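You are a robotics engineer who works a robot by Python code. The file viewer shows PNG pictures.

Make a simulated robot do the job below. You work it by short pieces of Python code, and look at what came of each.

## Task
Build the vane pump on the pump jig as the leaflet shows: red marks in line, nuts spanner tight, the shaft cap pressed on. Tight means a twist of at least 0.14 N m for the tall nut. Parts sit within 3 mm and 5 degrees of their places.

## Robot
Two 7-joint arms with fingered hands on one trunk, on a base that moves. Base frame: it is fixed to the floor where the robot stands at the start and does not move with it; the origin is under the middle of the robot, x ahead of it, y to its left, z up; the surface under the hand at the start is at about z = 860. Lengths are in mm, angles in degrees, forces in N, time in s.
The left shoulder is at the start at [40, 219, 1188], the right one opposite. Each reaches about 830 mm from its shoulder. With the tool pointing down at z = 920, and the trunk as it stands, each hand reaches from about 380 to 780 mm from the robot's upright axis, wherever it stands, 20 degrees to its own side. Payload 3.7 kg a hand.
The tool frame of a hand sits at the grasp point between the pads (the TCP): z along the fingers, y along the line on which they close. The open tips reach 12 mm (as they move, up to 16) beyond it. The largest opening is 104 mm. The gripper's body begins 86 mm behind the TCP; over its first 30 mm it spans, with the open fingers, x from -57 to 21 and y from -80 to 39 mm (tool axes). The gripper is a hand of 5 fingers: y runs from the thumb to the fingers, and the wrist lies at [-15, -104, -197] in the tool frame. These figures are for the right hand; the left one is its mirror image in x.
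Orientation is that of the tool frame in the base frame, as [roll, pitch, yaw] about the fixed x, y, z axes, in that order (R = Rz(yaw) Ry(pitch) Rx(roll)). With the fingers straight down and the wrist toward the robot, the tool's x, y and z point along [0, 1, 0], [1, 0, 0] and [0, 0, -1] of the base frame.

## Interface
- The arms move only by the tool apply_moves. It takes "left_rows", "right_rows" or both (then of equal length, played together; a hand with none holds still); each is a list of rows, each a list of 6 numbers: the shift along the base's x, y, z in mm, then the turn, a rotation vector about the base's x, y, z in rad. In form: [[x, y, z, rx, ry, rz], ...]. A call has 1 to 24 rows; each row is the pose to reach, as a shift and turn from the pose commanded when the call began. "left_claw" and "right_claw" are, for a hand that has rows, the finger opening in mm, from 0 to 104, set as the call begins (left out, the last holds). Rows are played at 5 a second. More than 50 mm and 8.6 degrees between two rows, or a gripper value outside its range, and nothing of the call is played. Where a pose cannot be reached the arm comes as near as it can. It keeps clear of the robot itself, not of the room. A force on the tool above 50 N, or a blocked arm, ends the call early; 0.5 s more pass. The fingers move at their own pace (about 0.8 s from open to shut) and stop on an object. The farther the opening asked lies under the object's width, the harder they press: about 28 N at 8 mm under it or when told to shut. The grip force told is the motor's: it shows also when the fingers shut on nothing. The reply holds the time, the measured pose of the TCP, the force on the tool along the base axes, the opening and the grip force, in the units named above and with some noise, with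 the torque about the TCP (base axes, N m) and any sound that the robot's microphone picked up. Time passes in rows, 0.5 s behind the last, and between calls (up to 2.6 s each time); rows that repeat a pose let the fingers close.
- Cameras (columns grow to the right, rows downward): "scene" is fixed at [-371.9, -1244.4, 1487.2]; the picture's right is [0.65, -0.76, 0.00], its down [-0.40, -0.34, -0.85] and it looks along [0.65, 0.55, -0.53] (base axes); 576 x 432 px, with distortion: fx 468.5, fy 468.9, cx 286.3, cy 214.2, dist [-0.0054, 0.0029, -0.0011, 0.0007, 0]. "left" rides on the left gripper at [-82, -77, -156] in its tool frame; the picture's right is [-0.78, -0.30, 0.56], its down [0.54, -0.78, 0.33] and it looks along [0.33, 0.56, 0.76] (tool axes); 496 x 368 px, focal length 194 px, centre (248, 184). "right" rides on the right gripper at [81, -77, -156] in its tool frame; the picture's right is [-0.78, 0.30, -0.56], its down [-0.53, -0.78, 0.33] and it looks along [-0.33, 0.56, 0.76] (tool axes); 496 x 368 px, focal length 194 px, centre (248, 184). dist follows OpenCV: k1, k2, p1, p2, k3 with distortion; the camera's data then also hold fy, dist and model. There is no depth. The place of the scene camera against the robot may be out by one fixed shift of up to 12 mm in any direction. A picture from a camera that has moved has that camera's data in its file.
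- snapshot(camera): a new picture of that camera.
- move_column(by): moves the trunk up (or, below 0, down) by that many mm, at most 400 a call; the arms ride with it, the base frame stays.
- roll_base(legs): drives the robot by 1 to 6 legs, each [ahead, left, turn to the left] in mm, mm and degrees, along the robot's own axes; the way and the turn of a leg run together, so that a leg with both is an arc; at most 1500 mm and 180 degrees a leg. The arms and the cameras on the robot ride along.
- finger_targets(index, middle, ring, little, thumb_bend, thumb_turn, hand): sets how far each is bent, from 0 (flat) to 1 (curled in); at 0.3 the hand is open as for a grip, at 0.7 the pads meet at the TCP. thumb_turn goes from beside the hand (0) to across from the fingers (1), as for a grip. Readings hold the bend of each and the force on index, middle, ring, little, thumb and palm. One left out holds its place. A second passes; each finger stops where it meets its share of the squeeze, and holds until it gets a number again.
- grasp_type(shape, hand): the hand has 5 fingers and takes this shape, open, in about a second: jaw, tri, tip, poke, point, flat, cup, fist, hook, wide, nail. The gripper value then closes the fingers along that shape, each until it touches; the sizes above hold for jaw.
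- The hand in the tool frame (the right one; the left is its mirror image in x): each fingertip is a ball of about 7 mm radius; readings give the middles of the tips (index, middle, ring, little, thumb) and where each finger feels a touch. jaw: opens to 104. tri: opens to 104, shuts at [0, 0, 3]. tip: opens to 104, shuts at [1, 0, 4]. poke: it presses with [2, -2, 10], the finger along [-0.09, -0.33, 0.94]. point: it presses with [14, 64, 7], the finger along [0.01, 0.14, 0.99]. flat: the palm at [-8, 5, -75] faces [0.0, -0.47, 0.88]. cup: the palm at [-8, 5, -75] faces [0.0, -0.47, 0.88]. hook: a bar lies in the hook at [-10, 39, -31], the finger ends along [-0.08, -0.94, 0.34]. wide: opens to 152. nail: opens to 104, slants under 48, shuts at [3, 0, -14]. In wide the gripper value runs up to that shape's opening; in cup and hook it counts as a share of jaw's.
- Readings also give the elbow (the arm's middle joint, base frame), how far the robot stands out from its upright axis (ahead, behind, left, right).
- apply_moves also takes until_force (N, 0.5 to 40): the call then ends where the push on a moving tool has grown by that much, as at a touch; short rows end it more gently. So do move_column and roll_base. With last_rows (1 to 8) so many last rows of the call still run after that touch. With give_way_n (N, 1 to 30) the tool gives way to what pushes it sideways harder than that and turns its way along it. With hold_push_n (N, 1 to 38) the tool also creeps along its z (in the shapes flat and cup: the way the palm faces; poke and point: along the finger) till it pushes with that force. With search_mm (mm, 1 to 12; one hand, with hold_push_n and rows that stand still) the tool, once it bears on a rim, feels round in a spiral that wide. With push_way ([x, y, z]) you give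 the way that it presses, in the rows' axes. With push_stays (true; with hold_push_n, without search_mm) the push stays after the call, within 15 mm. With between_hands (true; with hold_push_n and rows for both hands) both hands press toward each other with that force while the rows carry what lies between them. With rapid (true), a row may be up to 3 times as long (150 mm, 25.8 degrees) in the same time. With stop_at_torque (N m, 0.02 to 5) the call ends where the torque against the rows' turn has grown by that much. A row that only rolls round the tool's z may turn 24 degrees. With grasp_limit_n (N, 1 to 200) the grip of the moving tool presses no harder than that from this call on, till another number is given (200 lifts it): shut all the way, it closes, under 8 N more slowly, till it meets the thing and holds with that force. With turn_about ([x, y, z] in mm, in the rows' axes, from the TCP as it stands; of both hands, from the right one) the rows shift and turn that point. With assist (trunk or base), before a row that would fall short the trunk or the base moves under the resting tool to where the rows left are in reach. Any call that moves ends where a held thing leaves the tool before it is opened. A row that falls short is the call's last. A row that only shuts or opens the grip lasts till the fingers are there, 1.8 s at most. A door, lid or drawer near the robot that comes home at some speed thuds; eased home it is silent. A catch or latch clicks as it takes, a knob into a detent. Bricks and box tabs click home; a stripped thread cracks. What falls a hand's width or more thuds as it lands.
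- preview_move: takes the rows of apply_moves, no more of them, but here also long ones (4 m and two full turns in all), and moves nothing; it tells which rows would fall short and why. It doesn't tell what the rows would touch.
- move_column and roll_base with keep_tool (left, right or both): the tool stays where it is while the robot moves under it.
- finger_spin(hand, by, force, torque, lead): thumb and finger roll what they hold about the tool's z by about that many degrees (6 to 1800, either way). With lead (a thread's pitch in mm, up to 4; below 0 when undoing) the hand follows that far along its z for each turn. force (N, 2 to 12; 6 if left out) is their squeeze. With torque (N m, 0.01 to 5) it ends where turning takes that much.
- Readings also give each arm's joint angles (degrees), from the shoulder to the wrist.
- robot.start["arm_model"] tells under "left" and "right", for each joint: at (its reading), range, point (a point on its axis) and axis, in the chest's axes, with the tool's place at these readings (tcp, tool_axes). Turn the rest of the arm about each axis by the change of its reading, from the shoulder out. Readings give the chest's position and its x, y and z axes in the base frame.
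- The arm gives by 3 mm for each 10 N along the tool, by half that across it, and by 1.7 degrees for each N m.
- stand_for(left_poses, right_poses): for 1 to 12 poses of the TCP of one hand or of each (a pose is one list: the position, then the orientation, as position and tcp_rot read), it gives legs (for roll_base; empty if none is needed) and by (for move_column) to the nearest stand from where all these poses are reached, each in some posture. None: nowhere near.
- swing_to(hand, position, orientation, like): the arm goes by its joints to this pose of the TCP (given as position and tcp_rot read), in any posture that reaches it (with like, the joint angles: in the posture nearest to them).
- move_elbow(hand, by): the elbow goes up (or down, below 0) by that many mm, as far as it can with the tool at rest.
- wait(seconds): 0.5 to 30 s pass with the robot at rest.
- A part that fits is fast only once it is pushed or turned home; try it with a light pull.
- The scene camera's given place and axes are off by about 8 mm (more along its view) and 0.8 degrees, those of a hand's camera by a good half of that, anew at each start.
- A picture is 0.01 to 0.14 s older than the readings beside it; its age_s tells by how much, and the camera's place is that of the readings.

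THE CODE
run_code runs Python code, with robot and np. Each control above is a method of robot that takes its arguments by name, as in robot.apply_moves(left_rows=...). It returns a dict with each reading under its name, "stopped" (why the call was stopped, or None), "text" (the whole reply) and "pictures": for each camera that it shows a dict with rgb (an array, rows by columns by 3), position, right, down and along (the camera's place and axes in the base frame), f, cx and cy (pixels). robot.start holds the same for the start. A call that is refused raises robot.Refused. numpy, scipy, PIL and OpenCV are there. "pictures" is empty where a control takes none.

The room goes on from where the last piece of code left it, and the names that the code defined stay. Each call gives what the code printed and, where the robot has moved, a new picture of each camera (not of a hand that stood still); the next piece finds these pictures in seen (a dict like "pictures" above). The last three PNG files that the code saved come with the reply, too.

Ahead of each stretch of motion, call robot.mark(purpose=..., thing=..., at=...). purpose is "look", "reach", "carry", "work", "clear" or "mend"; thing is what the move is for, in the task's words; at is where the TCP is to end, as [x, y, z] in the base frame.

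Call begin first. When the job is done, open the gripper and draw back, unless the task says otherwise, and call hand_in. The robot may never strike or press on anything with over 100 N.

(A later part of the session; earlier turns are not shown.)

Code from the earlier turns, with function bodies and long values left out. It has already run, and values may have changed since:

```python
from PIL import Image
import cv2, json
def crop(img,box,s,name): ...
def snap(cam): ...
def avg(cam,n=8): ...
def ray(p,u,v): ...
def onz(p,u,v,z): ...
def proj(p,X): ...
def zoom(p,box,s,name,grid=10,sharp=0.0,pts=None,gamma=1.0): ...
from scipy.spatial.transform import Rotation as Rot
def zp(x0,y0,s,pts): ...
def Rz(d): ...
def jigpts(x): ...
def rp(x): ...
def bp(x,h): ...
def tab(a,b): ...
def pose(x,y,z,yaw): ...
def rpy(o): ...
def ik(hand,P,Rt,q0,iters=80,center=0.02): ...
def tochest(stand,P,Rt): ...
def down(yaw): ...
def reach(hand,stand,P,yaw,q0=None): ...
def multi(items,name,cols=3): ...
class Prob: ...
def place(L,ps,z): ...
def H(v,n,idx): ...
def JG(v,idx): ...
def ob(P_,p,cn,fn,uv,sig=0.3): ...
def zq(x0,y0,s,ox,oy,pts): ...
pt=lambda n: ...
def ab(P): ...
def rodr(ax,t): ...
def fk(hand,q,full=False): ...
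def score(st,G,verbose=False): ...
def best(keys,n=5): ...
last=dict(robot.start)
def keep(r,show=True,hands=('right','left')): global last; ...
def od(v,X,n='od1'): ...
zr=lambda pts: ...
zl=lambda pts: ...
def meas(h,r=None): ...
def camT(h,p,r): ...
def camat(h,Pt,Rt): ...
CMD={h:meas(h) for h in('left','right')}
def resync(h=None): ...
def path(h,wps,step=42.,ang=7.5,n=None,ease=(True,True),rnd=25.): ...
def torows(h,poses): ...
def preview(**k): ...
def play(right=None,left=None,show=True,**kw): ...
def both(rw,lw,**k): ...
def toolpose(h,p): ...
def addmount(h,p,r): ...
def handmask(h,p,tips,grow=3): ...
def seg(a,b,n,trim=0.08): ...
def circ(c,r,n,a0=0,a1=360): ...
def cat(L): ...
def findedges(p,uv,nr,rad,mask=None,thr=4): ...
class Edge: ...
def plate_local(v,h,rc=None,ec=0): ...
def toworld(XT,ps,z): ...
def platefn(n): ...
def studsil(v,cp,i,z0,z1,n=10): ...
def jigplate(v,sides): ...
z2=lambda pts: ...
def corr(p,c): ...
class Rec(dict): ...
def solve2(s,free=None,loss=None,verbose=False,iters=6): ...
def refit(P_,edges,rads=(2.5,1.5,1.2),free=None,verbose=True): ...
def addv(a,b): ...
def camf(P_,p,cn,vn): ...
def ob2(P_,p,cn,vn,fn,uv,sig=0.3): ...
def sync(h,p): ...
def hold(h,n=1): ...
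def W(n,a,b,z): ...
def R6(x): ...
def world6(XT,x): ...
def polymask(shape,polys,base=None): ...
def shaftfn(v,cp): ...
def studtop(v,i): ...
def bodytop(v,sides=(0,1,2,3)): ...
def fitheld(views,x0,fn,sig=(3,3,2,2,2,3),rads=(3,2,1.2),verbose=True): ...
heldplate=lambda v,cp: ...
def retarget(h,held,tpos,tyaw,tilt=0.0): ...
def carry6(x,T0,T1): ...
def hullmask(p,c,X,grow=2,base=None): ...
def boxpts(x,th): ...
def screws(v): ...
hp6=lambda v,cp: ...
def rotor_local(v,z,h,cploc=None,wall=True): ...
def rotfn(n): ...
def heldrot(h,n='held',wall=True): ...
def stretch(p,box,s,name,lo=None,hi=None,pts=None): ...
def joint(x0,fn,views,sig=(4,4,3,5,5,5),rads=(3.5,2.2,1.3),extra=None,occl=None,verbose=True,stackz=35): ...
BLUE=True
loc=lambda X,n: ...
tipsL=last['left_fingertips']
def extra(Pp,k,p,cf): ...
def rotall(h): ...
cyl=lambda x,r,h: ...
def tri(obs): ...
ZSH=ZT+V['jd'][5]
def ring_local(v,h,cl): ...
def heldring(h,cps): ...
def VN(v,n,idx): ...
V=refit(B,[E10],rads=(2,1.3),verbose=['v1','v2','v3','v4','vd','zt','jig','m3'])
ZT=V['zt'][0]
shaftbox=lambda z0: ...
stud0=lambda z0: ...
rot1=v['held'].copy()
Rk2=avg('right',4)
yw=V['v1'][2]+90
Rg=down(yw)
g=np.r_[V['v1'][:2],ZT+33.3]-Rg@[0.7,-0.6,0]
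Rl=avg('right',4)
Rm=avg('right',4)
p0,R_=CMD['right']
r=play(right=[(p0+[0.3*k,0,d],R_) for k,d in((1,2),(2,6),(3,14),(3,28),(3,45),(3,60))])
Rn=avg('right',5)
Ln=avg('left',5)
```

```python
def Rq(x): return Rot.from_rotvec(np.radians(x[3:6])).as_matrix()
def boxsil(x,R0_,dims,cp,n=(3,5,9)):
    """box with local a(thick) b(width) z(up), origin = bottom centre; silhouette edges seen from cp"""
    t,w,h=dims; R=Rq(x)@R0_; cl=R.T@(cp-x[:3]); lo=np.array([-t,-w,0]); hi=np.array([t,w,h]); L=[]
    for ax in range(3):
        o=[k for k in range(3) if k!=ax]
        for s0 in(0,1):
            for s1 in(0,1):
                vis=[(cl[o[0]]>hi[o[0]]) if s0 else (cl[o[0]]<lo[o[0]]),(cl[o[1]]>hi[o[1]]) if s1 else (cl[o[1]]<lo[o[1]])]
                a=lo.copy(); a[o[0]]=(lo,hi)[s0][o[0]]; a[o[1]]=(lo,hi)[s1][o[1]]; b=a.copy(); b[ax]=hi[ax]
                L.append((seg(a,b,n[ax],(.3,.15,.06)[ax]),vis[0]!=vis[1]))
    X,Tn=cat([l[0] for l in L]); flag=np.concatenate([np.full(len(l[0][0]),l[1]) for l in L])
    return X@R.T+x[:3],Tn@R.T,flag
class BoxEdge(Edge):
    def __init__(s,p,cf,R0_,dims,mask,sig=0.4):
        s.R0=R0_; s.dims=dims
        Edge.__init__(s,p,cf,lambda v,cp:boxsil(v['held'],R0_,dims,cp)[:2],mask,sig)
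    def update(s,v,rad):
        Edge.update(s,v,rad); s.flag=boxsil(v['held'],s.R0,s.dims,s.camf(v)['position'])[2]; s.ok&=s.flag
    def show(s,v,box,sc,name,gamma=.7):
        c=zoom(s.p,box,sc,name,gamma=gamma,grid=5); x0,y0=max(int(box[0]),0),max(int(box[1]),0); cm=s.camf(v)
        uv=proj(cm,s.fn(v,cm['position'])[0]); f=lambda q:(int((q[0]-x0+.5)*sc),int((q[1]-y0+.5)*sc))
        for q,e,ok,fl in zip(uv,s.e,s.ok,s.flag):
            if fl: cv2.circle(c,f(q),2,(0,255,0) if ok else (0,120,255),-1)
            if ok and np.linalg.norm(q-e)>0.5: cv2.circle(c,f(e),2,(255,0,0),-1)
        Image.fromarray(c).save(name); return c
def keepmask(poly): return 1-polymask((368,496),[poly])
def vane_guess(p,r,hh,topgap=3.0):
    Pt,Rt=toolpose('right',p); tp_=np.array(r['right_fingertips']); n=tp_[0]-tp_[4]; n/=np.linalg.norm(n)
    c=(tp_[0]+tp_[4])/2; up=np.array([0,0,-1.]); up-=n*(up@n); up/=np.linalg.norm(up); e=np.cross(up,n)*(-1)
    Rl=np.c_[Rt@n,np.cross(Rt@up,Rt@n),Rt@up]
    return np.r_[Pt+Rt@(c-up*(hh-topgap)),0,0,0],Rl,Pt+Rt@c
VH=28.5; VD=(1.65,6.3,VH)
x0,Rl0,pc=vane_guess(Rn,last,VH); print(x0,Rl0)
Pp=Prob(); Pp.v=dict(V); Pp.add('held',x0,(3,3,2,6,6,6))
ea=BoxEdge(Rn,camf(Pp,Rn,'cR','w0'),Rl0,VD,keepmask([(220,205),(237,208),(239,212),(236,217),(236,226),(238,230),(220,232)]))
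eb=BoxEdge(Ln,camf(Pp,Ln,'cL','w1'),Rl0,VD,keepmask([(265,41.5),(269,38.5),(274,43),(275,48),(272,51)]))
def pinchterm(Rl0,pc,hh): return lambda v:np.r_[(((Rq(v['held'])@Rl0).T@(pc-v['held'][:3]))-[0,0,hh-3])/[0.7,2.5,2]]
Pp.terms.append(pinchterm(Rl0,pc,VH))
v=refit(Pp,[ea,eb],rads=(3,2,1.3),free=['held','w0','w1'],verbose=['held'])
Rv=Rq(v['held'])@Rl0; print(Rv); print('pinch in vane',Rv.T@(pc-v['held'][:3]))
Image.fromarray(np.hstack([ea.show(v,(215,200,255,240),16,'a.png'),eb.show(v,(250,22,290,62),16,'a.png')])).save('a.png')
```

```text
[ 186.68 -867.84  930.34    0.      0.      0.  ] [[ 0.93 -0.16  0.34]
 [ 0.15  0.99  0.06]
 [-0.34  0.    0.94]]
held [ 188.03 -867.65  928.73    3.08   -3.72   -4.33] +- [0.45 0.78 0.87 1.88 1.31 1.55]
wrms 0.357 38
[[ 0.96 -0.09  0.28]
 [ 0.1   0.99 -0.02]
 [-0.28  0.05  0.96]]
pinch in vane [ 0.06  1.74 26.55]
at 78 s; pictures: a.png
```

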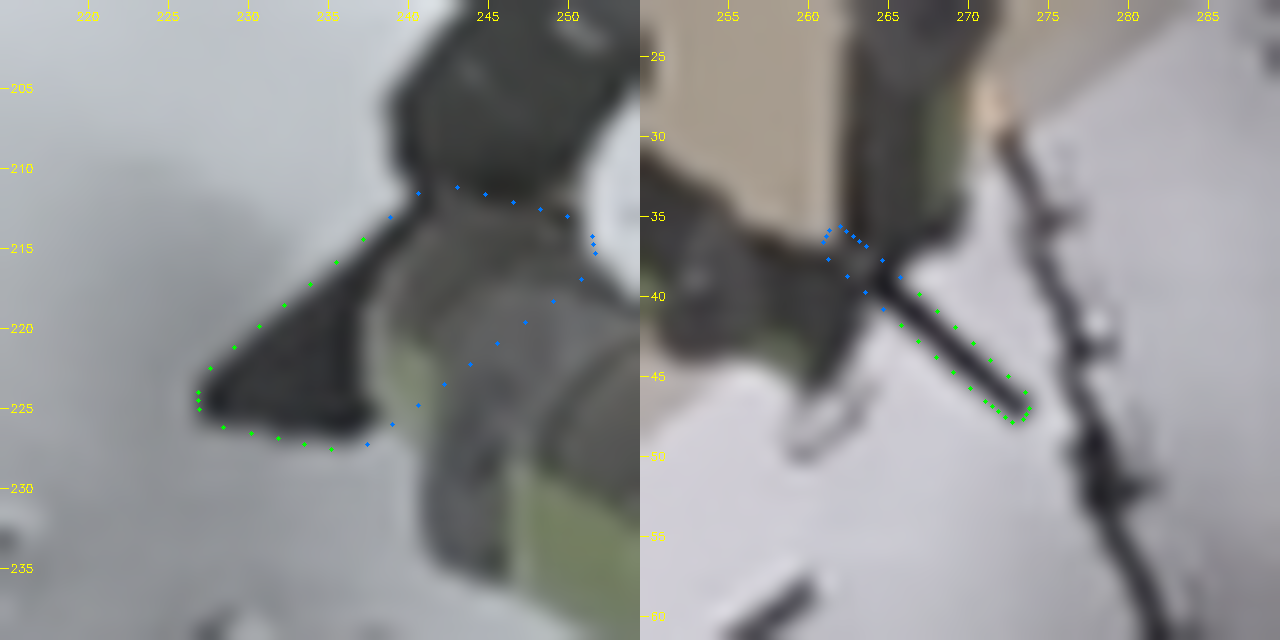

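```python
MCP=np.array([[12,30,-78],[-7,33,-80],[-25,32,-78],[-42,28,-72.]]); FL=[96,103,98,78]
def handcaps(tips,hand='right'):
    tips=np.array(tips,float).copy(); sx=1 if hand=='right' else -1; tips[:,0]*=sx; C=[]
    for k in range(4):
        d=tips[k]-MCP[k]; L=np.linalg.norm(d); u=d/L; nrm=np.array([0,1.,0]); nrm=nrm-u*(nrm@u); nrm/=np.linalg.norm(nrm)
        b=0.42*np.sqrt(max(FL[k]**2-L*L,0)); pip=MCP[k]+0.45*d+b*nrm; dip=MCP[k]+0.78*d+0.7*b*nrm
        C+=[('f%dp'%k,MCP[k],pip,8),('f%dm'%k,pip,dip,7),('f%dd'%k,dip,tips[k],6)]
    tb=np.array([3,-42,-85.]); tm=tb+(tips[4]-tb)*0.45+[0,-6,0]
    C+=[('tb',tb,tm,16),('td',tm,tips[4],7.5),('palm',np.array([12,15,-88.]),np.array([-46,15,-86.]),11)]
    return [(n,a*[sx,1,1],b*[sx,1,1],r) for n,a,b,r in C]
def clear(tips,Pt,Rt,hand='right',extra=()):
    obs=[('stud%d'%i,JG(V,['S%d'%i])[0],3.8) for i in range(4)]+[('shaft+',W('jig',0,2,ZSH),2.8),('shaft-',W('jig',0,-2,ZSH),2.8)]+list(extra)
    out=[]
    for n,a,b,r in handcaps(tips,hand):
        X=Pt+(a+np.linspace(0,1,15)[:,None]*(b-a))@Rt.T
        for m,c,rr in obs:
            dh=np.maximum(np.linalg.norm(X[:,:2]-c[:2],axis=1)-rr,0); dz=np.maximum(X[:,2]-c[2],0)
            out.append((round(float(np.min(np.hypot(dh,dz))-r),1),n,m))
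    return sorted(out)[:4]
Pt,Rt=toolpose('right',Rn); vb_tool=Rt.T@(v['held'][:3]-Pt); Rv_tool=Rt.T@Rv; tipsn=last['right_fingertips']
SY=V['jig'][2]+1.3; ZR=925.8
def slotpos(s,z): return np.r_[rot1[:2]+0,z]+Rz(SY)@[0,s*14.75,0]
for s in(1,-1):
    Rtt=Rz(SY)@Rv_tool.T
    for depth in(0,13,19):
        Ptt=slotpos(s,ZR-depth)-Rtt@vb_tool
        print(s,depth,Ptt.round(1),Rot.from_matrix(Rtt).as_euler('xyz',degrees=True).round(1),clear(tipsn,Ptt,Rtt))
```

```text
1 0 [ 189.2 -661.1  952.5] [163.8  -2.4  61.8] [(3.4, 'f3m', 'stud2'), (3.9, 'f3d', 'stud2'), (5.2, 'td', 'shaft+'), (7.4, 'f0d', 'shaft+')]
1 13 [ 189.2 -661.1  939.5] [163.8  -2.4  61.8] [(-1.4, 'f3m', 'stud2'), (0.3, 'f3d', 'stud2'), (5.2, 'td', 'shaft+'), (7.4, 'f0d', 'shaft+')]
1 19 [ 189.2 -661.1  933.5] [163.8  -2.4  61.8] [(-2.2, 'f3m', 'stud2'), (0.3, 'f3d', 'stud2'), (1.7, 'f3p', 'stud2'), (5.2, 'td', 'shaft+')]
-1 0 [ 183.7 -690.1  952.5] [163.8  -2.4  61.8] [(3.1, 'td', 'shaft-'), (4.2, 'f0d', 'shaft-'), (6.7, 'td', 'shaft+'), (7.6, 'f0d', 'shaft+')]
-1 13 [ 183.7 -690.1  939.5] [163.8  -2.4  61.8] [(3.1, 'td', 'shaft-'), (4.2, 'f0d', 'shaft-'), (6.7, 'td', 'shaft+'), (7.6, 'f0d', 'shaft+')]
-1 19 [ 183.7 -690.1  933.5] [163.8  -2.4  61.8] [(3.1, 'td', 'shaft-'), (4.2, 'f0d', 'shaft-'), (6.7, 'td', 'shaft+'), (7.6, 'f0d', 'shaft+')]
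at 78 s; pictures: none, as the robot has not moved
```

```python
sync('right',Rn); Rtt=Rz(SY)@Rv_tool.T; g=slotpos(-1,976)-Rtt@vb_tool
p0=CMD['right'][0]
ps=path('right',[(p0+[-3,25,55],Rot.from_rotvec(0.3*Rot.from_matrix(Rtt@CMD['right'][1].T).as_rotvec()).as_matrix()@CMD['right'][1]),(g+[-10,-50,22],Rtt),(g+[0,0,18],Rtt),(g,Rtt)],step=32,ang=5,rnd=14)
preview(right=ps)
r=play(right=ps); print(r['right_fingertips'],r.get('right_touch'))
Ro=avg('right',5); Lo=avg('left',5); tipso=r['right_fingertips']
Pt,Rt=toolpose('right',Ro); print(Pt,g)
x0=np.r_[Pt+Rt@vb_tool,0,0,0]; Rl0=Rt@Rv_tool
cR_=corr(Ro,V['cR']); cL_=corr(Lo,V['cL'])
f=lambda c:(lambda X,T_,fl:proj(c,X[fl]))(*boxsil(x0,Rl0,VD,c['position']))
multi([(Ro,(190,190,270,260),9,f(cR_)),(Lo,(260,25,340,95),9,f(cL_))],'a.png',2)
```

```text
sync right [ 188.62 -867.45  956.37] [179.91  -0.13  77.81]
every row is in reach
right fingertips at the last pose, as now bent (base frame): [[199.0, -692.0, 1002.0], [224.0, -724.0, 1013.0], [214.0, -737.0, 1015.0], [184.0, -736.0, 1023.0], [184.0, -690.0, 1002.0]]
t 80.5 stopped: None
  right [183.8, -689.4, 1003.1] [163.7, -2.6, 61.9] F [1.1, 0.5, -0.3] T [-0.01, 0.03, 0.01] w 0.0 g 5.2 ff [5.0, 0.0, 0.0, 0.1, 5.0, 0.0]
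  >> right joints allow a turn about the tool's z of: [30.0, -110.0]
[[4.8, 12.4, 4.5], [-11.1, 51.8, 4.7], [-27.7, 49.5, -0.7], [-38.5, 26.7, -15.7], [0.0, 0.3, -0.3]] [[3.6, 8.5, 2.2], None, None, None, [2.1, 5.6, 1.8]]
[ 183.61 -687.93 1002.01] [ 183.71 -690.12 1002.7 ]
at 81 s; pictures: scene, right, a.png
```

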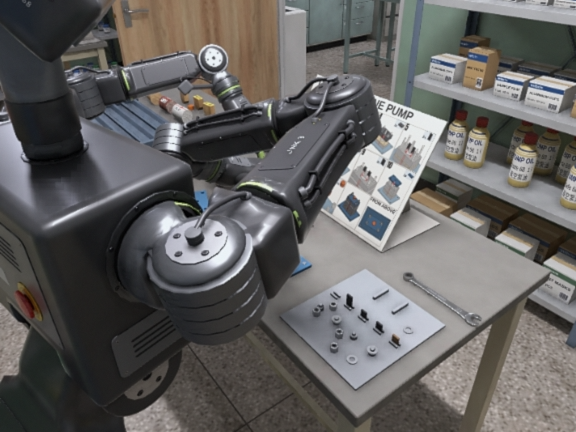

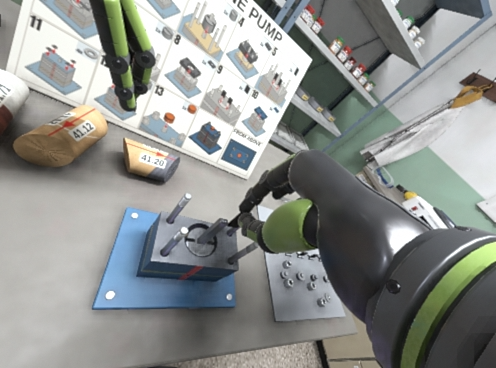

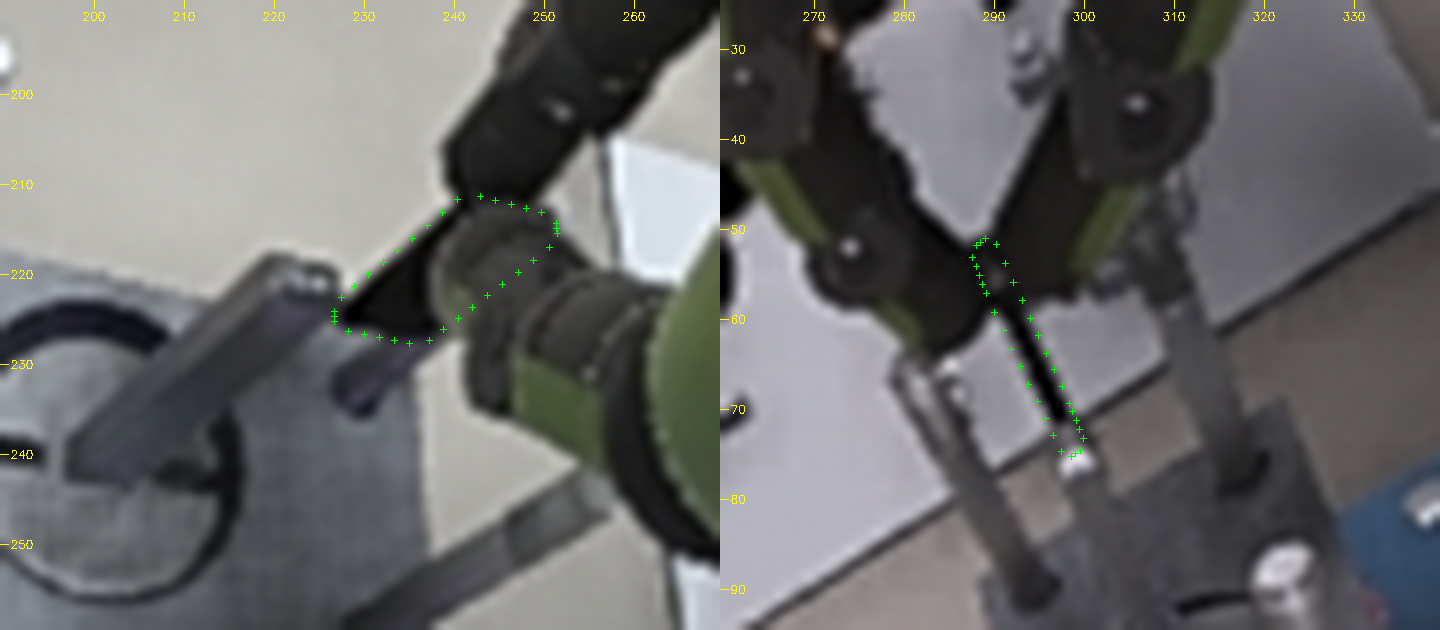

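```python
def studmask(p,c,z0,base=None,grow=1,which=(0,1,2,3,4)):
    m=base
    for i in which:
        if i==4: X=np.array([W('jig',a*2.5,b*4.5,z) for a in(-1,1) for b in(-1,1) for z in(z0,ZSH)])
        else: s=JG(V,['S%d'%i])[0]; X=np.vstack([circ([s[0],s[1],z],3.8,8)[0] for z in(z0,s[2])])
        m=hullmask(p,c,X,grow,m)
    return m
def vanefit(x0,Rl0,dims,pc,views,ztop,rotpose,sig=(2,2,1.5,3,3,3),rads=(2,1.4,1.1),hh=None,verbose=True):
    """views: (hand,pic,tips,keeppoly or None)"""
    Pp=Prob(); Pp.v=dict(V); Pp.add('held',x0,sig); Pp.add('rp',rotpose,(.25,.25,.4,.1,.1,1.0)); es=[]; ev=[]; free=['held','rp']
    Xv=boxsil(x0,Rl0,dims,np.zeros(3))[0]
    for k,(h,p,tips,kp) in enumerate(views):
        cn='cR' if h=='right' else 'cL'; vn='vw%d'%k; cf=camf(Pp,p,cn,vn); free.append(vn); c=corr(p,V[cn])
        hm=handmask(h,p,tips,3); ms=hullmask(p,c,Xv,2,hm)
        if kp is not None: e=BoxEdge(p,cf,Rl0,dims,keepmask(kp)); es.append(e); ev.append(e)
        near=[i for i in range(4) if np.linalg.norm(JG(V,['S%d'%i])[0]-c['position'])<290]
        es.append(Edge(p,cf,lambda v,cp,near=near:cat([screws(v)]+[studtop(v,i) for i in near]+[studsil(v,cp,0,ztop-ZT+5,100,6),studsil(v,cp,3,ztop-ZT+5,100,6)]),ms))
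        if h=='right': es.append(Edge(p,cf,lambda v,cp:world6(rotor_local(v,0,0),v['rp']),studmask(p,c,ztop,ms))); ev.append(es[-1])
        if h=='left' and BLUE: es.append(Edge(p,cf,platefn('blue'),hm))
    if pc is not None: Pp.terms.append(lambda v:(((Rq(v['held'])@Rl0).T@(pc-v['held'][:3]))[:1])/1.0)
    v=refit(Pp,es,rads=rads,free=free,verbose=verbose)
    Rv=Rq(v['held'])@Rl0; Rs=Rz(v['rp'][5]); 
    print('vane bottom in slot frame',Rs.T@(v['held'][:3]-v['rp'][:3]),'rot',np.degrees(Rot.from_matrix(Rs.T@Rv).as_rotvec()))
    return v,Rv,ev
pc=Pt+Rt@[2.6,6.9,2.0]
rp0=np.r_[rot1[:3],0,0,SY]
v,Rv,ev=vanefit(x0,Rl0,VD,pc,[('right',Ro,tipso,[(226.5,221),(236,210),(239,212),(236.5,217),(236.5,226),(238,230),(226,228)]),('left',Lo,tipsL,[(288,60),(297,57),(302,68),(293,71)])],ZR,rp0)
Image.fromarray(np.hstack([ev[0].show(v,(215,200,255,240),16,'a.png'),ev[2].show(v,(275,45,315,85),16,'a.png')])).save('a.png'); ev[1].show(v,(178,215,228,262),14,'b.png');
```

```text
held [ 190.48 -692.64  975.21   -0.83    0.3     3.3 ] +- [0.23 0.5  0.55 1.88 0.97 1.3 ]
rp [ 193.03 -678.38  925.7    -0.      0.01  -10.87] +- [0.15 0.19 0.31 0.1  0.1  0.57]
vw0 [-0.03  0.   -0.03  0.69  0.21 -0.07 -0.   -0.   -0.  ] +- [0.05 0.05 0.05 0.22 0.22 0.28 0.   0.   0.  ]
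vw1 [-0.03 -0.02 -0.06 -0.17 -0.1   0.23  0.    0.    0.  ] +- [0.04 0.05 0.03 0.23 0.26 0.17 0.   0.   0.  ]
wrms 0.513 315
vane bottom in slot frame [  0.18 -14.49  49.52] rot [-0.78 -0.13  3.52]
at 81 s; pictures: a.png, b.png
```

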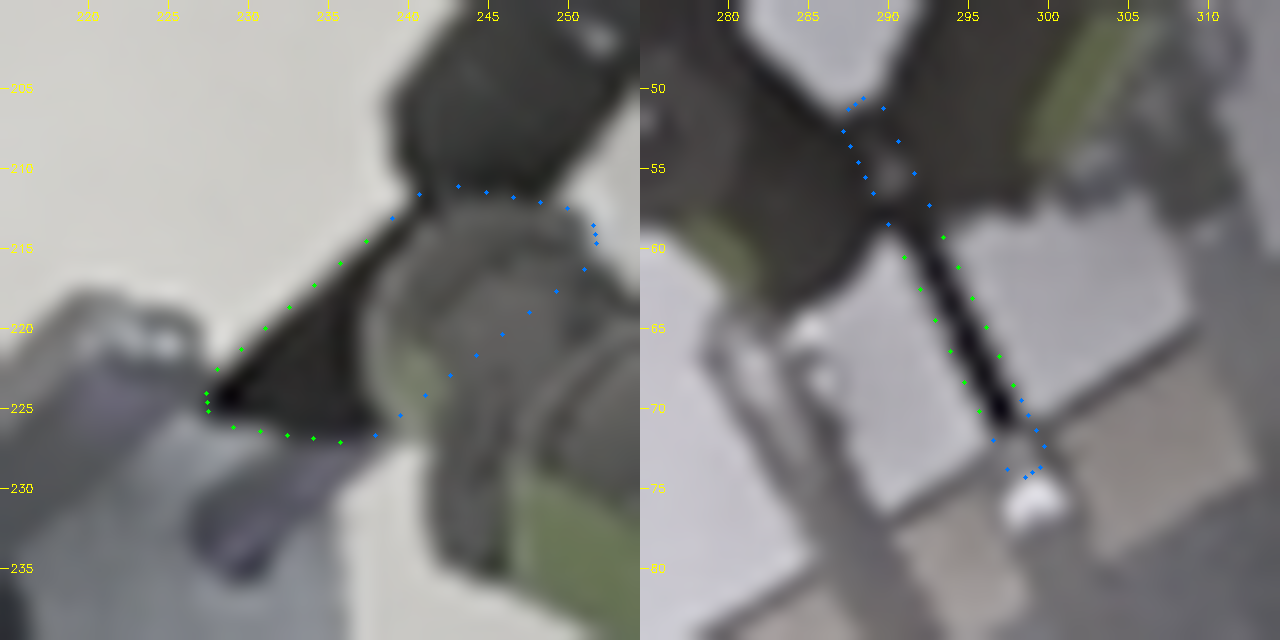

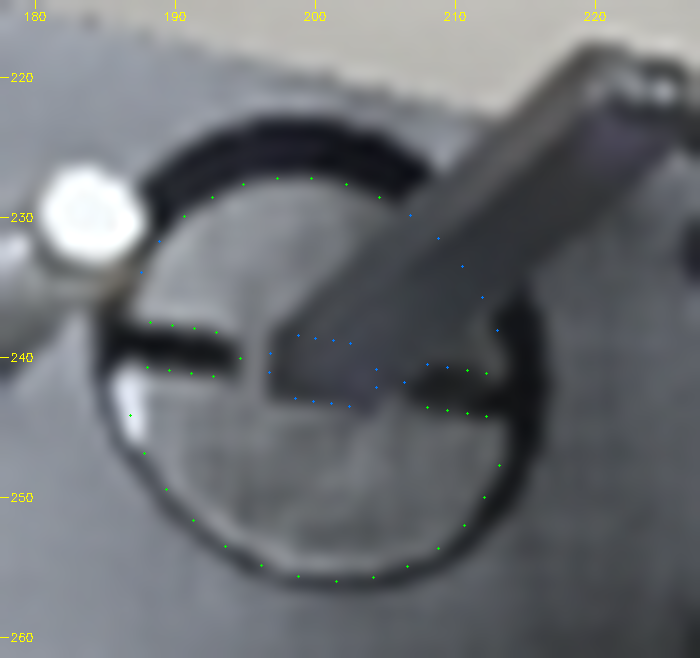

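```python
def vmove(v,Rv,s,dz,frac=(0.7,0.8,0.8),h='right',boff=14.8):
    Rs=Rz(v['rp'][5]); w=Rot.from_matrix(Rs.T@Rv).as_rotvec()*np.array(frac); dR=Rs@Rot.from_rotvec(-w).as_matrix()@Rs.T
    P0,R0_=CMD[h]; tgt=v['rp'][:3]+Rs@[0,s*boff,dz]
    return tgt+dR@(P0-v['held'][:3]),dR@R0_
Pt,Rt=toolpose('right',Ro); vb_tool=Rt.T@(v['held'][:3]-Pt); Rv_tool=Rt.T@Rv
tp,tR=vmove(v,Rv,-1,3)
r=play(right=path('right',[(tp+[0,0,30],tR),(tp,tR)],step=14,rnd=5))
Rp=avg('right',6); Lp=avg('left',4); tipsp=r['right_fingertips']; print(r.get('right_touch'))
Pt,Rt=toolpose('right',Rp); x0=np.r_[Pt+Rt@vb_tool,0,0,0]; Rl0=Rt@Rv_tool
cR_=corr(Rp,V['cR']); cL_=corr(Lp,V['cL']); print(loc(x0[:3],'jig')+[0,0,ZT])
Image.fromarray(np.hstack([stretch(Rp,(200,200,255,250),14,'a.png',5,150),stretch(Lp,(280,60,330,110),14,'a.png',5,150)])).save('a.png')
```

```text
t 82.2 stopped: None
  right [184.6, -690.3, 956.5] [164.1, -3.0, 59.4] F [-0.1, -0.7, -0.2] T [0.01, -0.03, -0.02] w 0.0 g 4.3 ff [5.0, 0.0, 0.1, 0.1, 5.0, 0.1]
  >> right joints allow a turn about the tool's z of: [30.0, -120.0]
[[3.1, 9.8, 2.2], None, None, None, [2.5, 4.1, 1.6]]
[  0.45 -17.85 929.38]
at 82 s; pictures: scene, right, a.png
```

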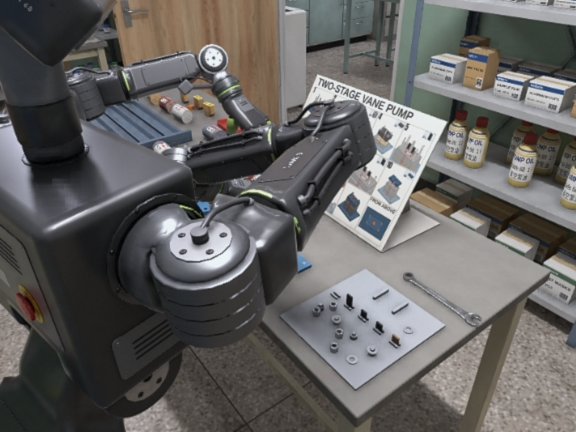

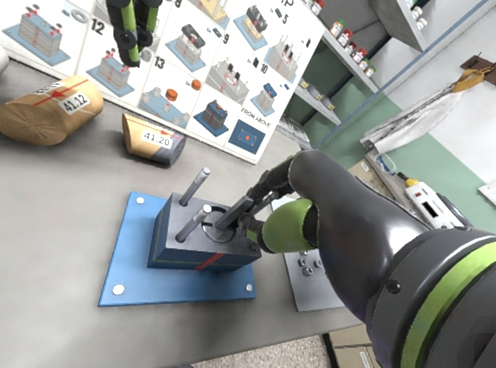

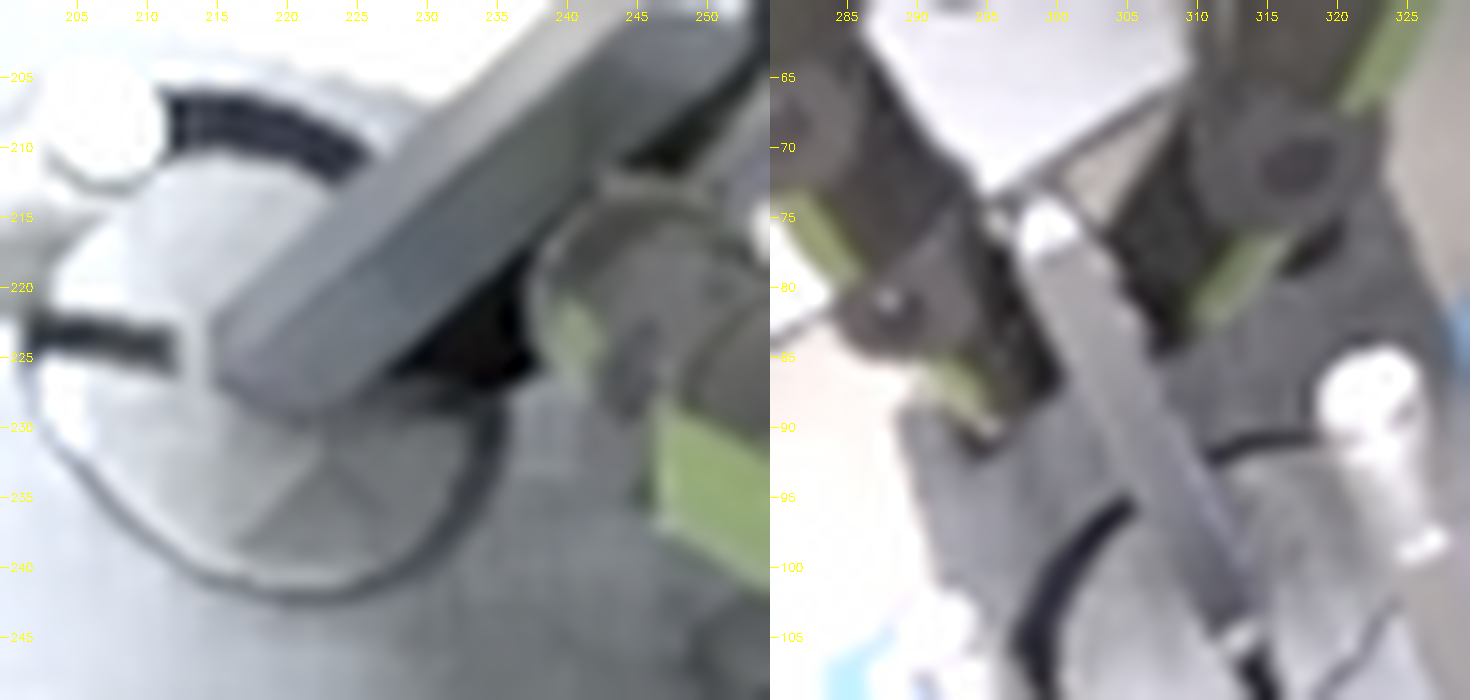

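```python
def camRT(c): return c['position'],np.stack([c['right'],c['down'],c['along']],1)
def locate(h,p,tips,ztop,rotpose,occ=None,verbose=False):
    Pp=Prob(); Pp.v=dict(V); Pp.add('rp',rotpose,(.12,.12,.25,.05,.05,.5)); cn='cR' if h=='right' else 'cL'; cf=camf(Pp,p,cn,'vw'); c=corr(p,V[cn])
    Pp.pr['vw']=(np.zeros(9),np.array([.12,.12,.12,.8,.8,.8,1e-3,1e-3,1e-3]))
    ms=handmask(h,p,tips,3)
    if occ is not None: ms=hullmask(p,c,occ,2,ms)
    near=[i for i in range(4) if np.linalg.norm(JG(V,['S%d'%i])[0]-c['position'])<290]
    es=[Edge(p,cf,lambda v,cp:cat([screws(v)]+[studtop(v,i) for i in near]+[studsil(v,cp,0,ztop-ZT+5,100,6),studsil(v,cp,3,ztop-ZT+5,100,6)]),ms),Edge(p,cf,lambda v,cp:world6(rotor_local(v,0,0),v['rp']),studmask(p,c,ztop,ms))]
    v=refit(Pp,es,rads=(2.2,1.4,1.1),free=['vw','rp'],verbose=verbose); return cf(v),v,es
co=corr(Ro,V['cR']+v['vw0']); Pc,Ac=camRT(co); vb_cam=Ac.T@(v['held'][:3]-Pc); Rv_cam=Ac.T@Rv; rp1=v['rp'].copy()
def vane_now(p,tips,ztop,rp,h='right',verbose=True):
    c0=corr(p,V['cR']); Pc,Ac=camRT(c0); occ=boxsil(np.r_[Pc+Ac@vb_cam,0,0,0],Ac@Rv_cam,VD,Pc)[0]
    c,vv,es=locate(h,p,tips,ztop,rp,occ,verbose); Pc,Ac=camRT(c); vv=dict(vv); vv['held']=np.r_[Pc+Ac@vb_cam,0,0,0]; Rv=Ac@Rv_cam; Rs=Rz(vv['rp'][5])
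    print('vane bottom in slot frame',Rs.T@(vv['held'][:3]-vv['rp'][:3]),'rot',np.degrees(Rot.from_matrix(Rs.T@Rv).as_rotvec()))
    return vv,Rv,es,c
v2_,Rv2,es,c=vane_now(Rp,tipsp,ZR,rp1)
es[0].show(v2_,(100,160,270,310),6,'a.png',[es[1]],gamma=.8)
X,_,fl=boxsil(v2_['held'],Rv2,VD,c['position']); stretch(Rp,(200,200,255,250),16,'b.png',5,150,pts=proj(c,X[fl]));
```

```text
rp [ 193.11 -678.36  925.7    -0.      0.02  -10.82] +- [0.1  0.11 0.19 0.05 0.05 0.44]
vw [ 0.06 -0.1   0.02 -0.82 -0.32  0.38  0.    0.    0.  ] +- [0.07 0.07 0.06 0.23 0.24 0.31 0.   0.   0.  ]
wrms 0.492 106
vane bottom in slot frame [  1.26 -16.1    2.76] rot [-0.18  0.13  1.  ]
at 82 s; pictures: a.png, b.png
```

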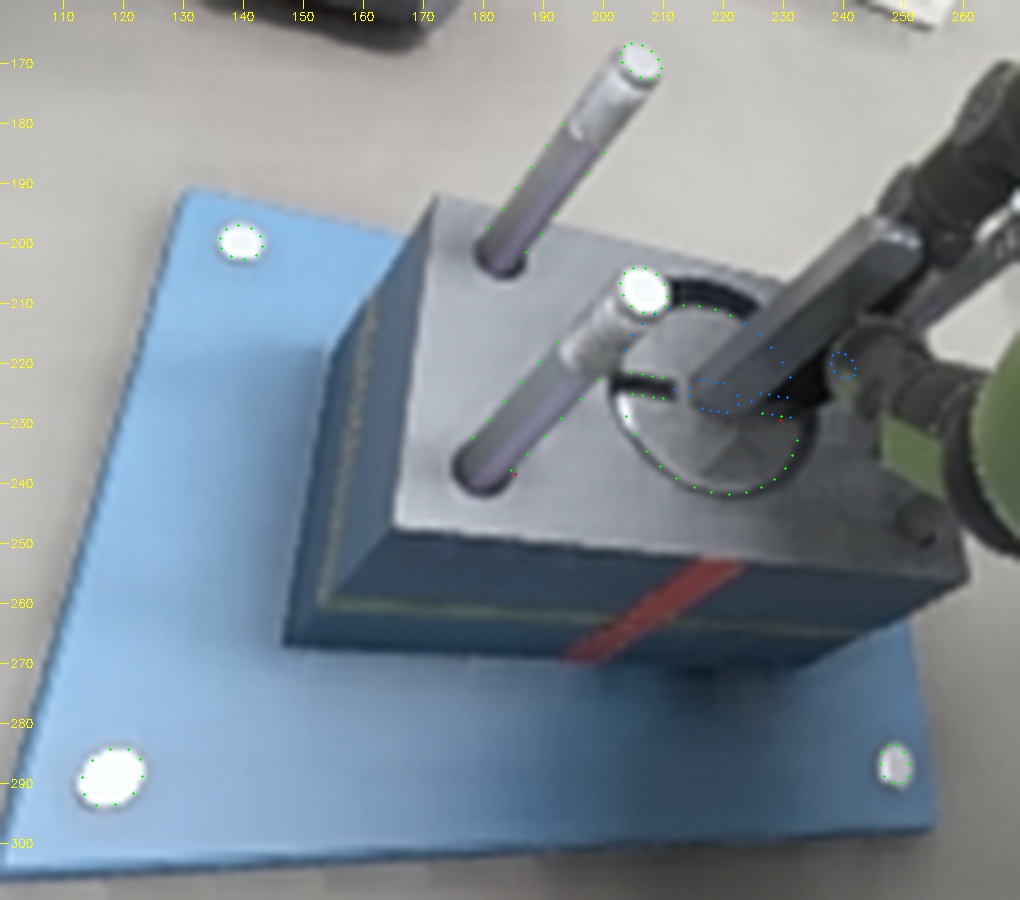

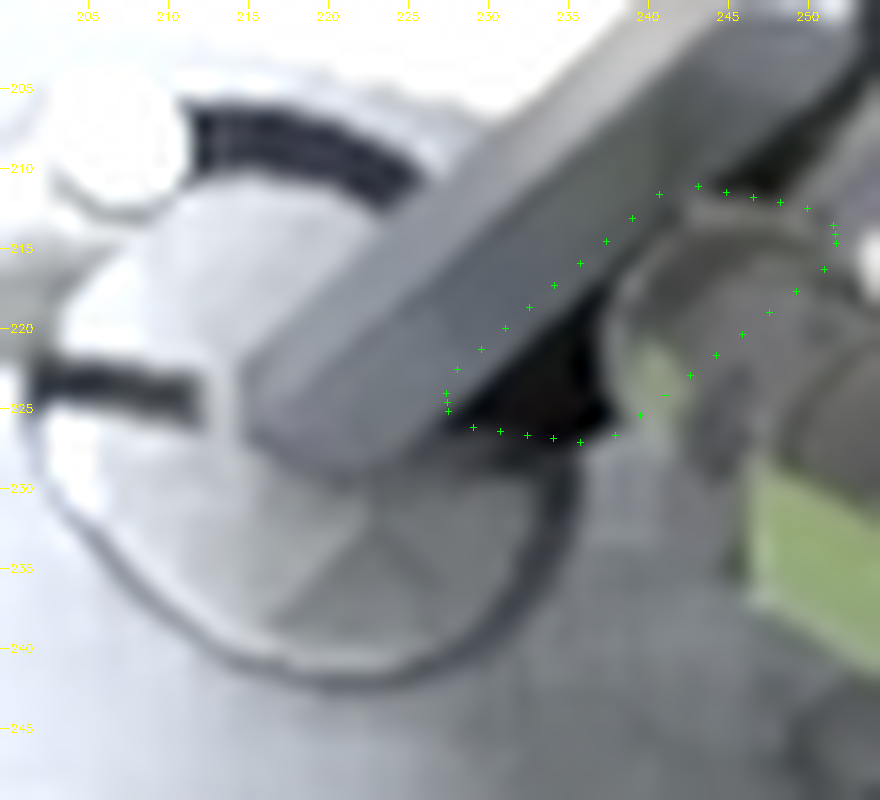

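```python
tp,tR=vmove(v2_,Rv2,-1,1.5,frac=(0,0,0.5))
r=play(right=[(tp,tR)])
Rp=avg('right',5)
v2_,Rv2,es,c=vane_now(Rp,r['right_fingertips'],ZR,rp1)
```

```text
t 83.5 stopped: None
  right [182.7, -689.4, 953.4] [164.1, -2.9, 58.9] F [0.6, -0.4, -0.2] T [0.02, 0.01, -0.02] w 0.0 g 5.1 ff [5.0, 0.0, 0.1, 0.0, 4.9, 0.1]
  >> right joints allow a turn about the tool's z of: [30.0, -120.0]
rp [ 193.1  -678.38  925.76   -0.      0.02  -10.73] +- [0.1  0.11 0.19 0.05 0.05 0.45]
vw [ 0.01 -0.04  0.01 -0.03  0.55  0.27 -0.    0.   -0.  ] +- [0.07 0.07 0.06 0.23 0.24 0.3  0.   0.   0.  ]
wrms 0.495 104
vane bottom in slot frame [  0.   -15.04   0.8 ] rot [-0.21  0.2   0.36]
at 84 s; pictures: scene
```

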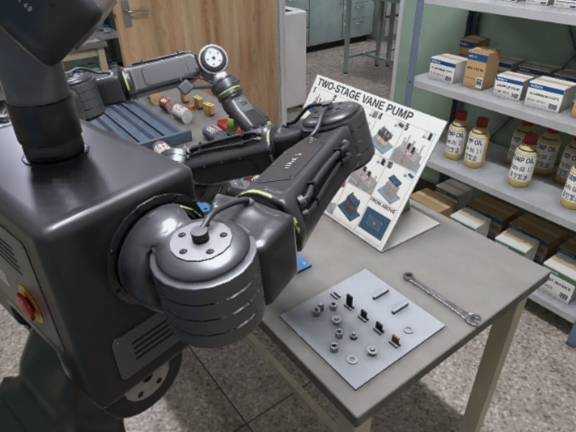

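```python
p0,R_=CMD['right']; o=Rz(SY)@[0,0.15,0]
r=play(right=[(p0+o-[0,0,d],R_) for d in(1.2,2.6,4.5,7,10.5,14,17,19)],until_force=2.2)
print(r['right_fingertips'],r.get('right_touch'))
Rq_=avg('right',5); Lq=avg('left',4)
v2_,Rv2,es,c=vane_now(Rq_,r['right_fingertips'],ZR,rp1)
Image.fromarray(np.hstack([stretch(Rq_,(205,190,265,245),12,'a.png',5,150),stretch(Lq,(280,65,335,120),12,'a.png',5,150)])).save('a.png')
```

```text
t 85.4 stopped: None
  right [184.0, -688.6, 936.0] [164.1, -2.9, 58.9] F [0.0, 0.0, -0.1] T [-0.02, 0.0, 0.05] w 0.0 g 5.1 ff [5.0, 0.0, 0.0, 0.1, 5.1, 0.0]
  >> right joints allow a turn about the tool's z of: [30.0, -130.0]
[[4.8, 12.4, 4.5], [-11.1, 51.8, 4.7], [-27.7, 49.5, -0.7], [-38.5, 26.7, -15.7], [0.0, 0.3, -0.3]] [[3.2, 8.8, 1.1], None, None, None, [1.0, 4.5, 1.6]]
rp [ 193.1  -678.4   925.85   -0.      0.02  -10.73] +- [0.11 0.11 0.18 0.05 0.05 0.45]
vw [-0.   -0.09 -0.02  0.54 -0.12 -0.31  0.    0.   -0.  ] +- [0.07 0.07 0.06 0.21 0.23 0.28 0.   0.   0.  ]
wrms 0.522 100
vane bottom in slot frame [ -0.42 -14.54 -17.59] rot [-0.27  0.24  0.42]
at 85 s; pictures: scene, right, a.png
```

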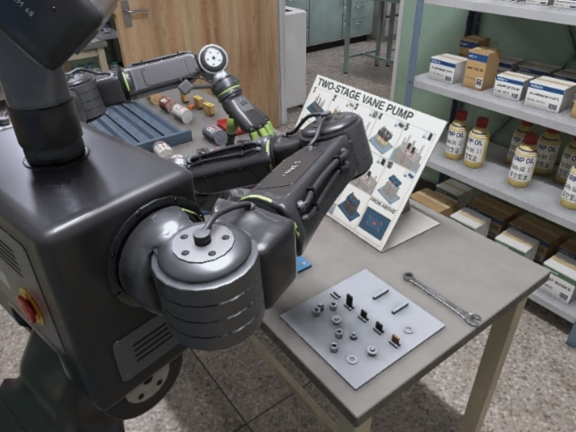

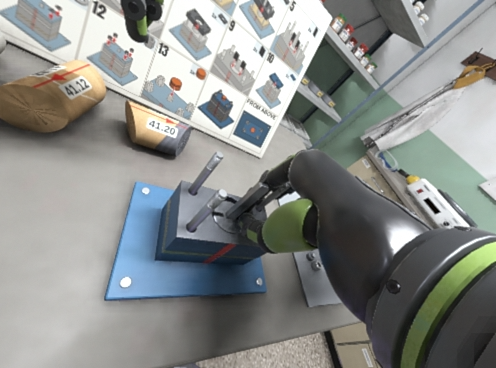

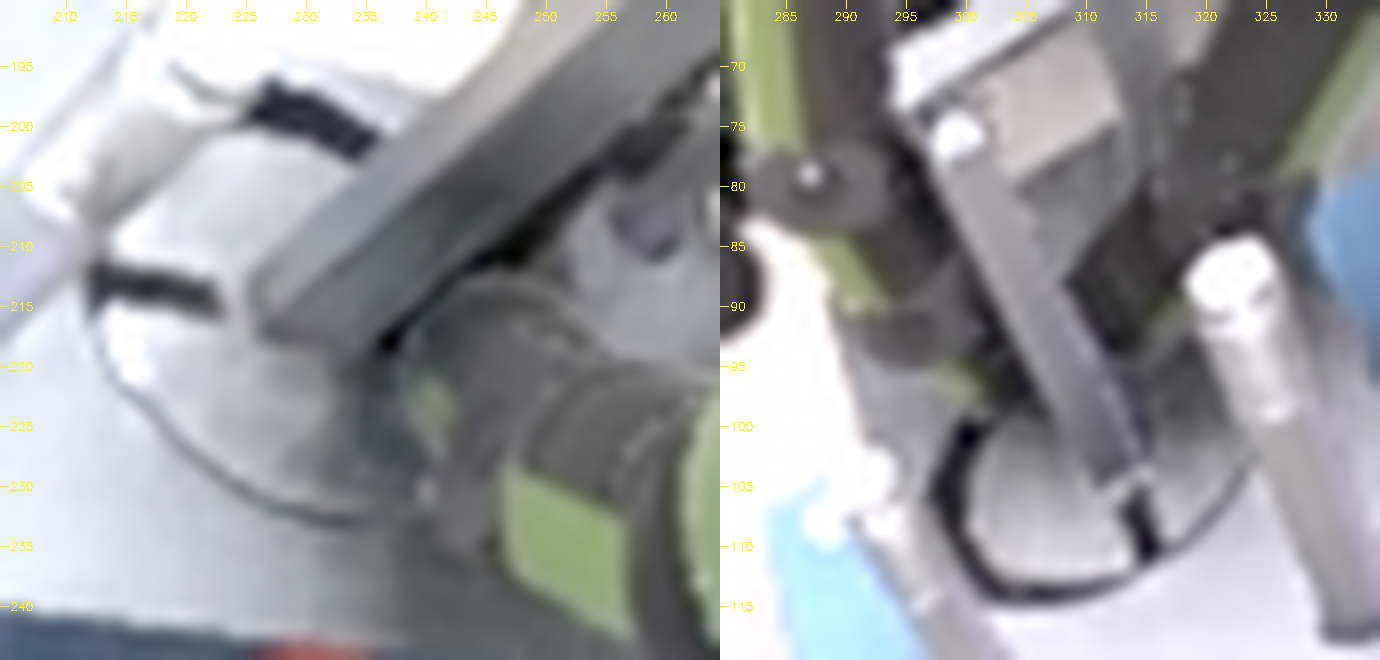

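```python
Pt,Rt=toolpose('right',Rq_); tt=np.array(tipsn); tt[3]=[-42,52,-15]
print('left slot, same grip',clear(tt,Pt+Rz(SY)@[0,29.6,0],Rt))
robot.mark(purpose='clear',thing='tall vane',at=[184,-689,1000])
r=keep(robot.finger_targets(index=0.645,thumb_bend=0.69,little=0.35,hand='right'),hands=('right',)); print(r['right_fingertips'],r['right_bend'])
p0,R_=CMD['right']
r=play(right=path('right',[(p0+[0,0,66],None)],step=25)); print(r['right_fingertips'],r['right_bend'])
Rr_=avg('right',5); Lr=avg('left',4); tipsr=r['right_fingertips']
Image.fromarray(np.hstack([stretch(Rr_,(175,212,235,267),12,'a.png',5,170),stretch(Lr,(285,70,340,125),12,'a.png',5,150)])).save('a.png')
```

```text
left slot, same grip [(-6.9, 'f3m', 'stud2'), (-6.0, 'f3d', 'stud2'), (7.1, 'td', 'shaft+'), (7.6, 'td', 'stud0')]
t 86.4 stopped: None
  right [185.2, -690.4, 939.7] [163.6, -3.2, 58.6] F [2.6, -1.1, 8.2] T [0.01, -0.02, 0.0] w 6.0 g 3.5 ff [0.1, 0.0, 0.1, 0.0, 8.1, 0.1]
[[4.9, 14.6, 4.3], [-11.1, 51.8, 4.7], [-27.2, 50.9, -0.2], [-39.4, 29.9, -14.8], [-1.5, -5.1, 2.3]] [0.64, 0.35, 0.36, 0.56, 0.74, 1.0]
t 87.9 stopped: None
  right [182.2, -688.8, 1001.5] [164.1, -3.0, 58.8] F [0.3, 0.1, 0.0] T [-0.01, 0.01, -0.04] w 9.0 g 0.1 ff [0.0, 0.1, 0.0, 0.0, 0.1, 0.0]
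  >> right joints allow a turn about the tool's z of: [30.0, -120.0]
[[6.3, 15.2, 3.6], [-11.1, 51.8, 4.7], [-27.3, 52.5, 0.2], [-39.4, 29.9, -14.8], [-1.6, -8.7, 2.6]] [0.65, 0.35, 0.36, 0.56, 0.69, 1.0]
at 88 s; pictures: scene, right, a.png
```

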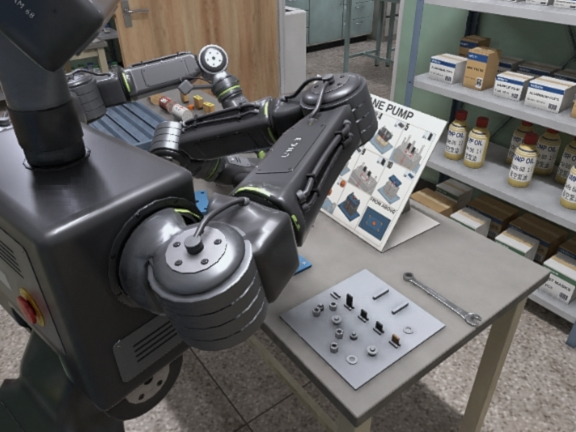

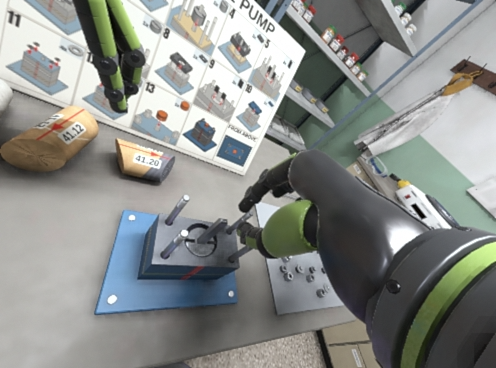

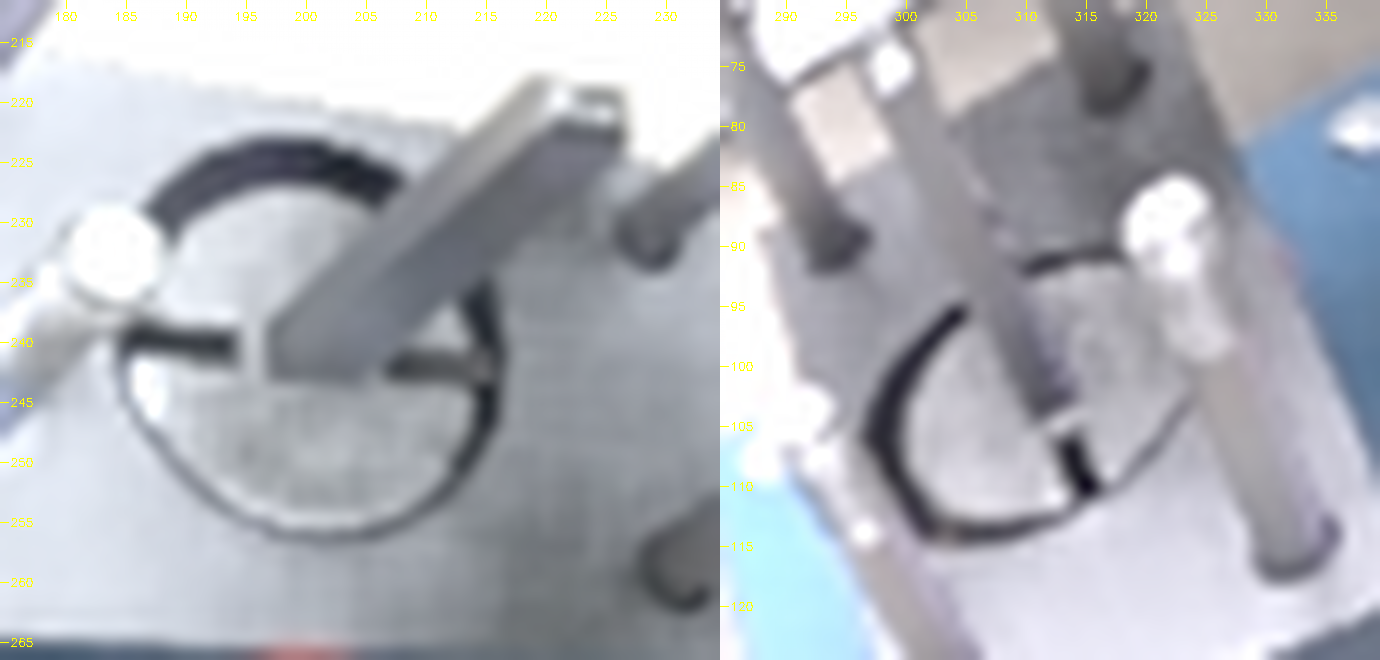

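```python
robot.mark(purpose='reach',thing='tall vane',at=[181,-903,896])
r=keep(robot.finger_targets(index=0.665,thumb_bend=0.63,thumb_turn=0.92,hand='right'),hands=('right',)); print(r['right_fingertips'],r['right_bend'])
sync('right',Rr_); yw=78; g=np.r_[V['v2'][:2],ZT+33.2+24]-down(yw)@[5,3,0]
r=play(right=path('right',[(W('jig',5,-100,1003),down(72)),(g+[0,0,30],yw),(g,yw)],step=38,ang=6)); print(r['right_fingertips'],r['right_bend'])
Rs_=avg('right',4); addmount('right',Rs_,r)
zoom(Rs_,(200,180,290,260),10,'a.png',pts=proj(corr(Rs_,V['cR']),VN(V,'v2',[0,1,2,3])),gamma=.7)
```

```text
t 88.9 stopped: None
  right [182.4, -688.8, 1001.2] [164.1, -3.0, 58.8] F [0.0, -0.1, 0.5] T [0.0, 0.0, 0.0] w 15.4 g 0.0 ff [0.1, 0.0, 0.0, 0.0, 0.0, 0.0]
[[5.5, 12.0, 4.5], [-11.1, 51.8, 4.7], [-27.3, 52.5, 0.2], [-39.4, 29.9, -14.8], [8.9, -17.6, 2.6]] [0.66, 0.35, 0.36, 0.56, 0.63, 0.96]
sync right [ 182.92 -689.63 1003.46] [164.01  -3.    58.71]
t 92.1 stopped: None
  right [176.4, -905.5, 917.2] [-179.8, 0.1, 78.1] F [-0.5, 0.9, -0.8] T [0.02, 0.0, -0.02] w 15.3 g 0.1 ff [0.1, 0.0, 0.0, 0.0, 0.0, 0.0]
  >> right joints allow a turn about the tool's z of: [70.0, -70.0]
[[5.5, 12.0, 4.5], [-11.1, 51.8, 4.7], [-27.3, 52.5, 0.2], [-39.4, 29.9, -14.8], [9.5, -18.4, 3.3]] [0.66, 0.35, 0.35, 0.56, 0.63, 0.95]
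at 92 s; pictures: scene, right, a.png
```

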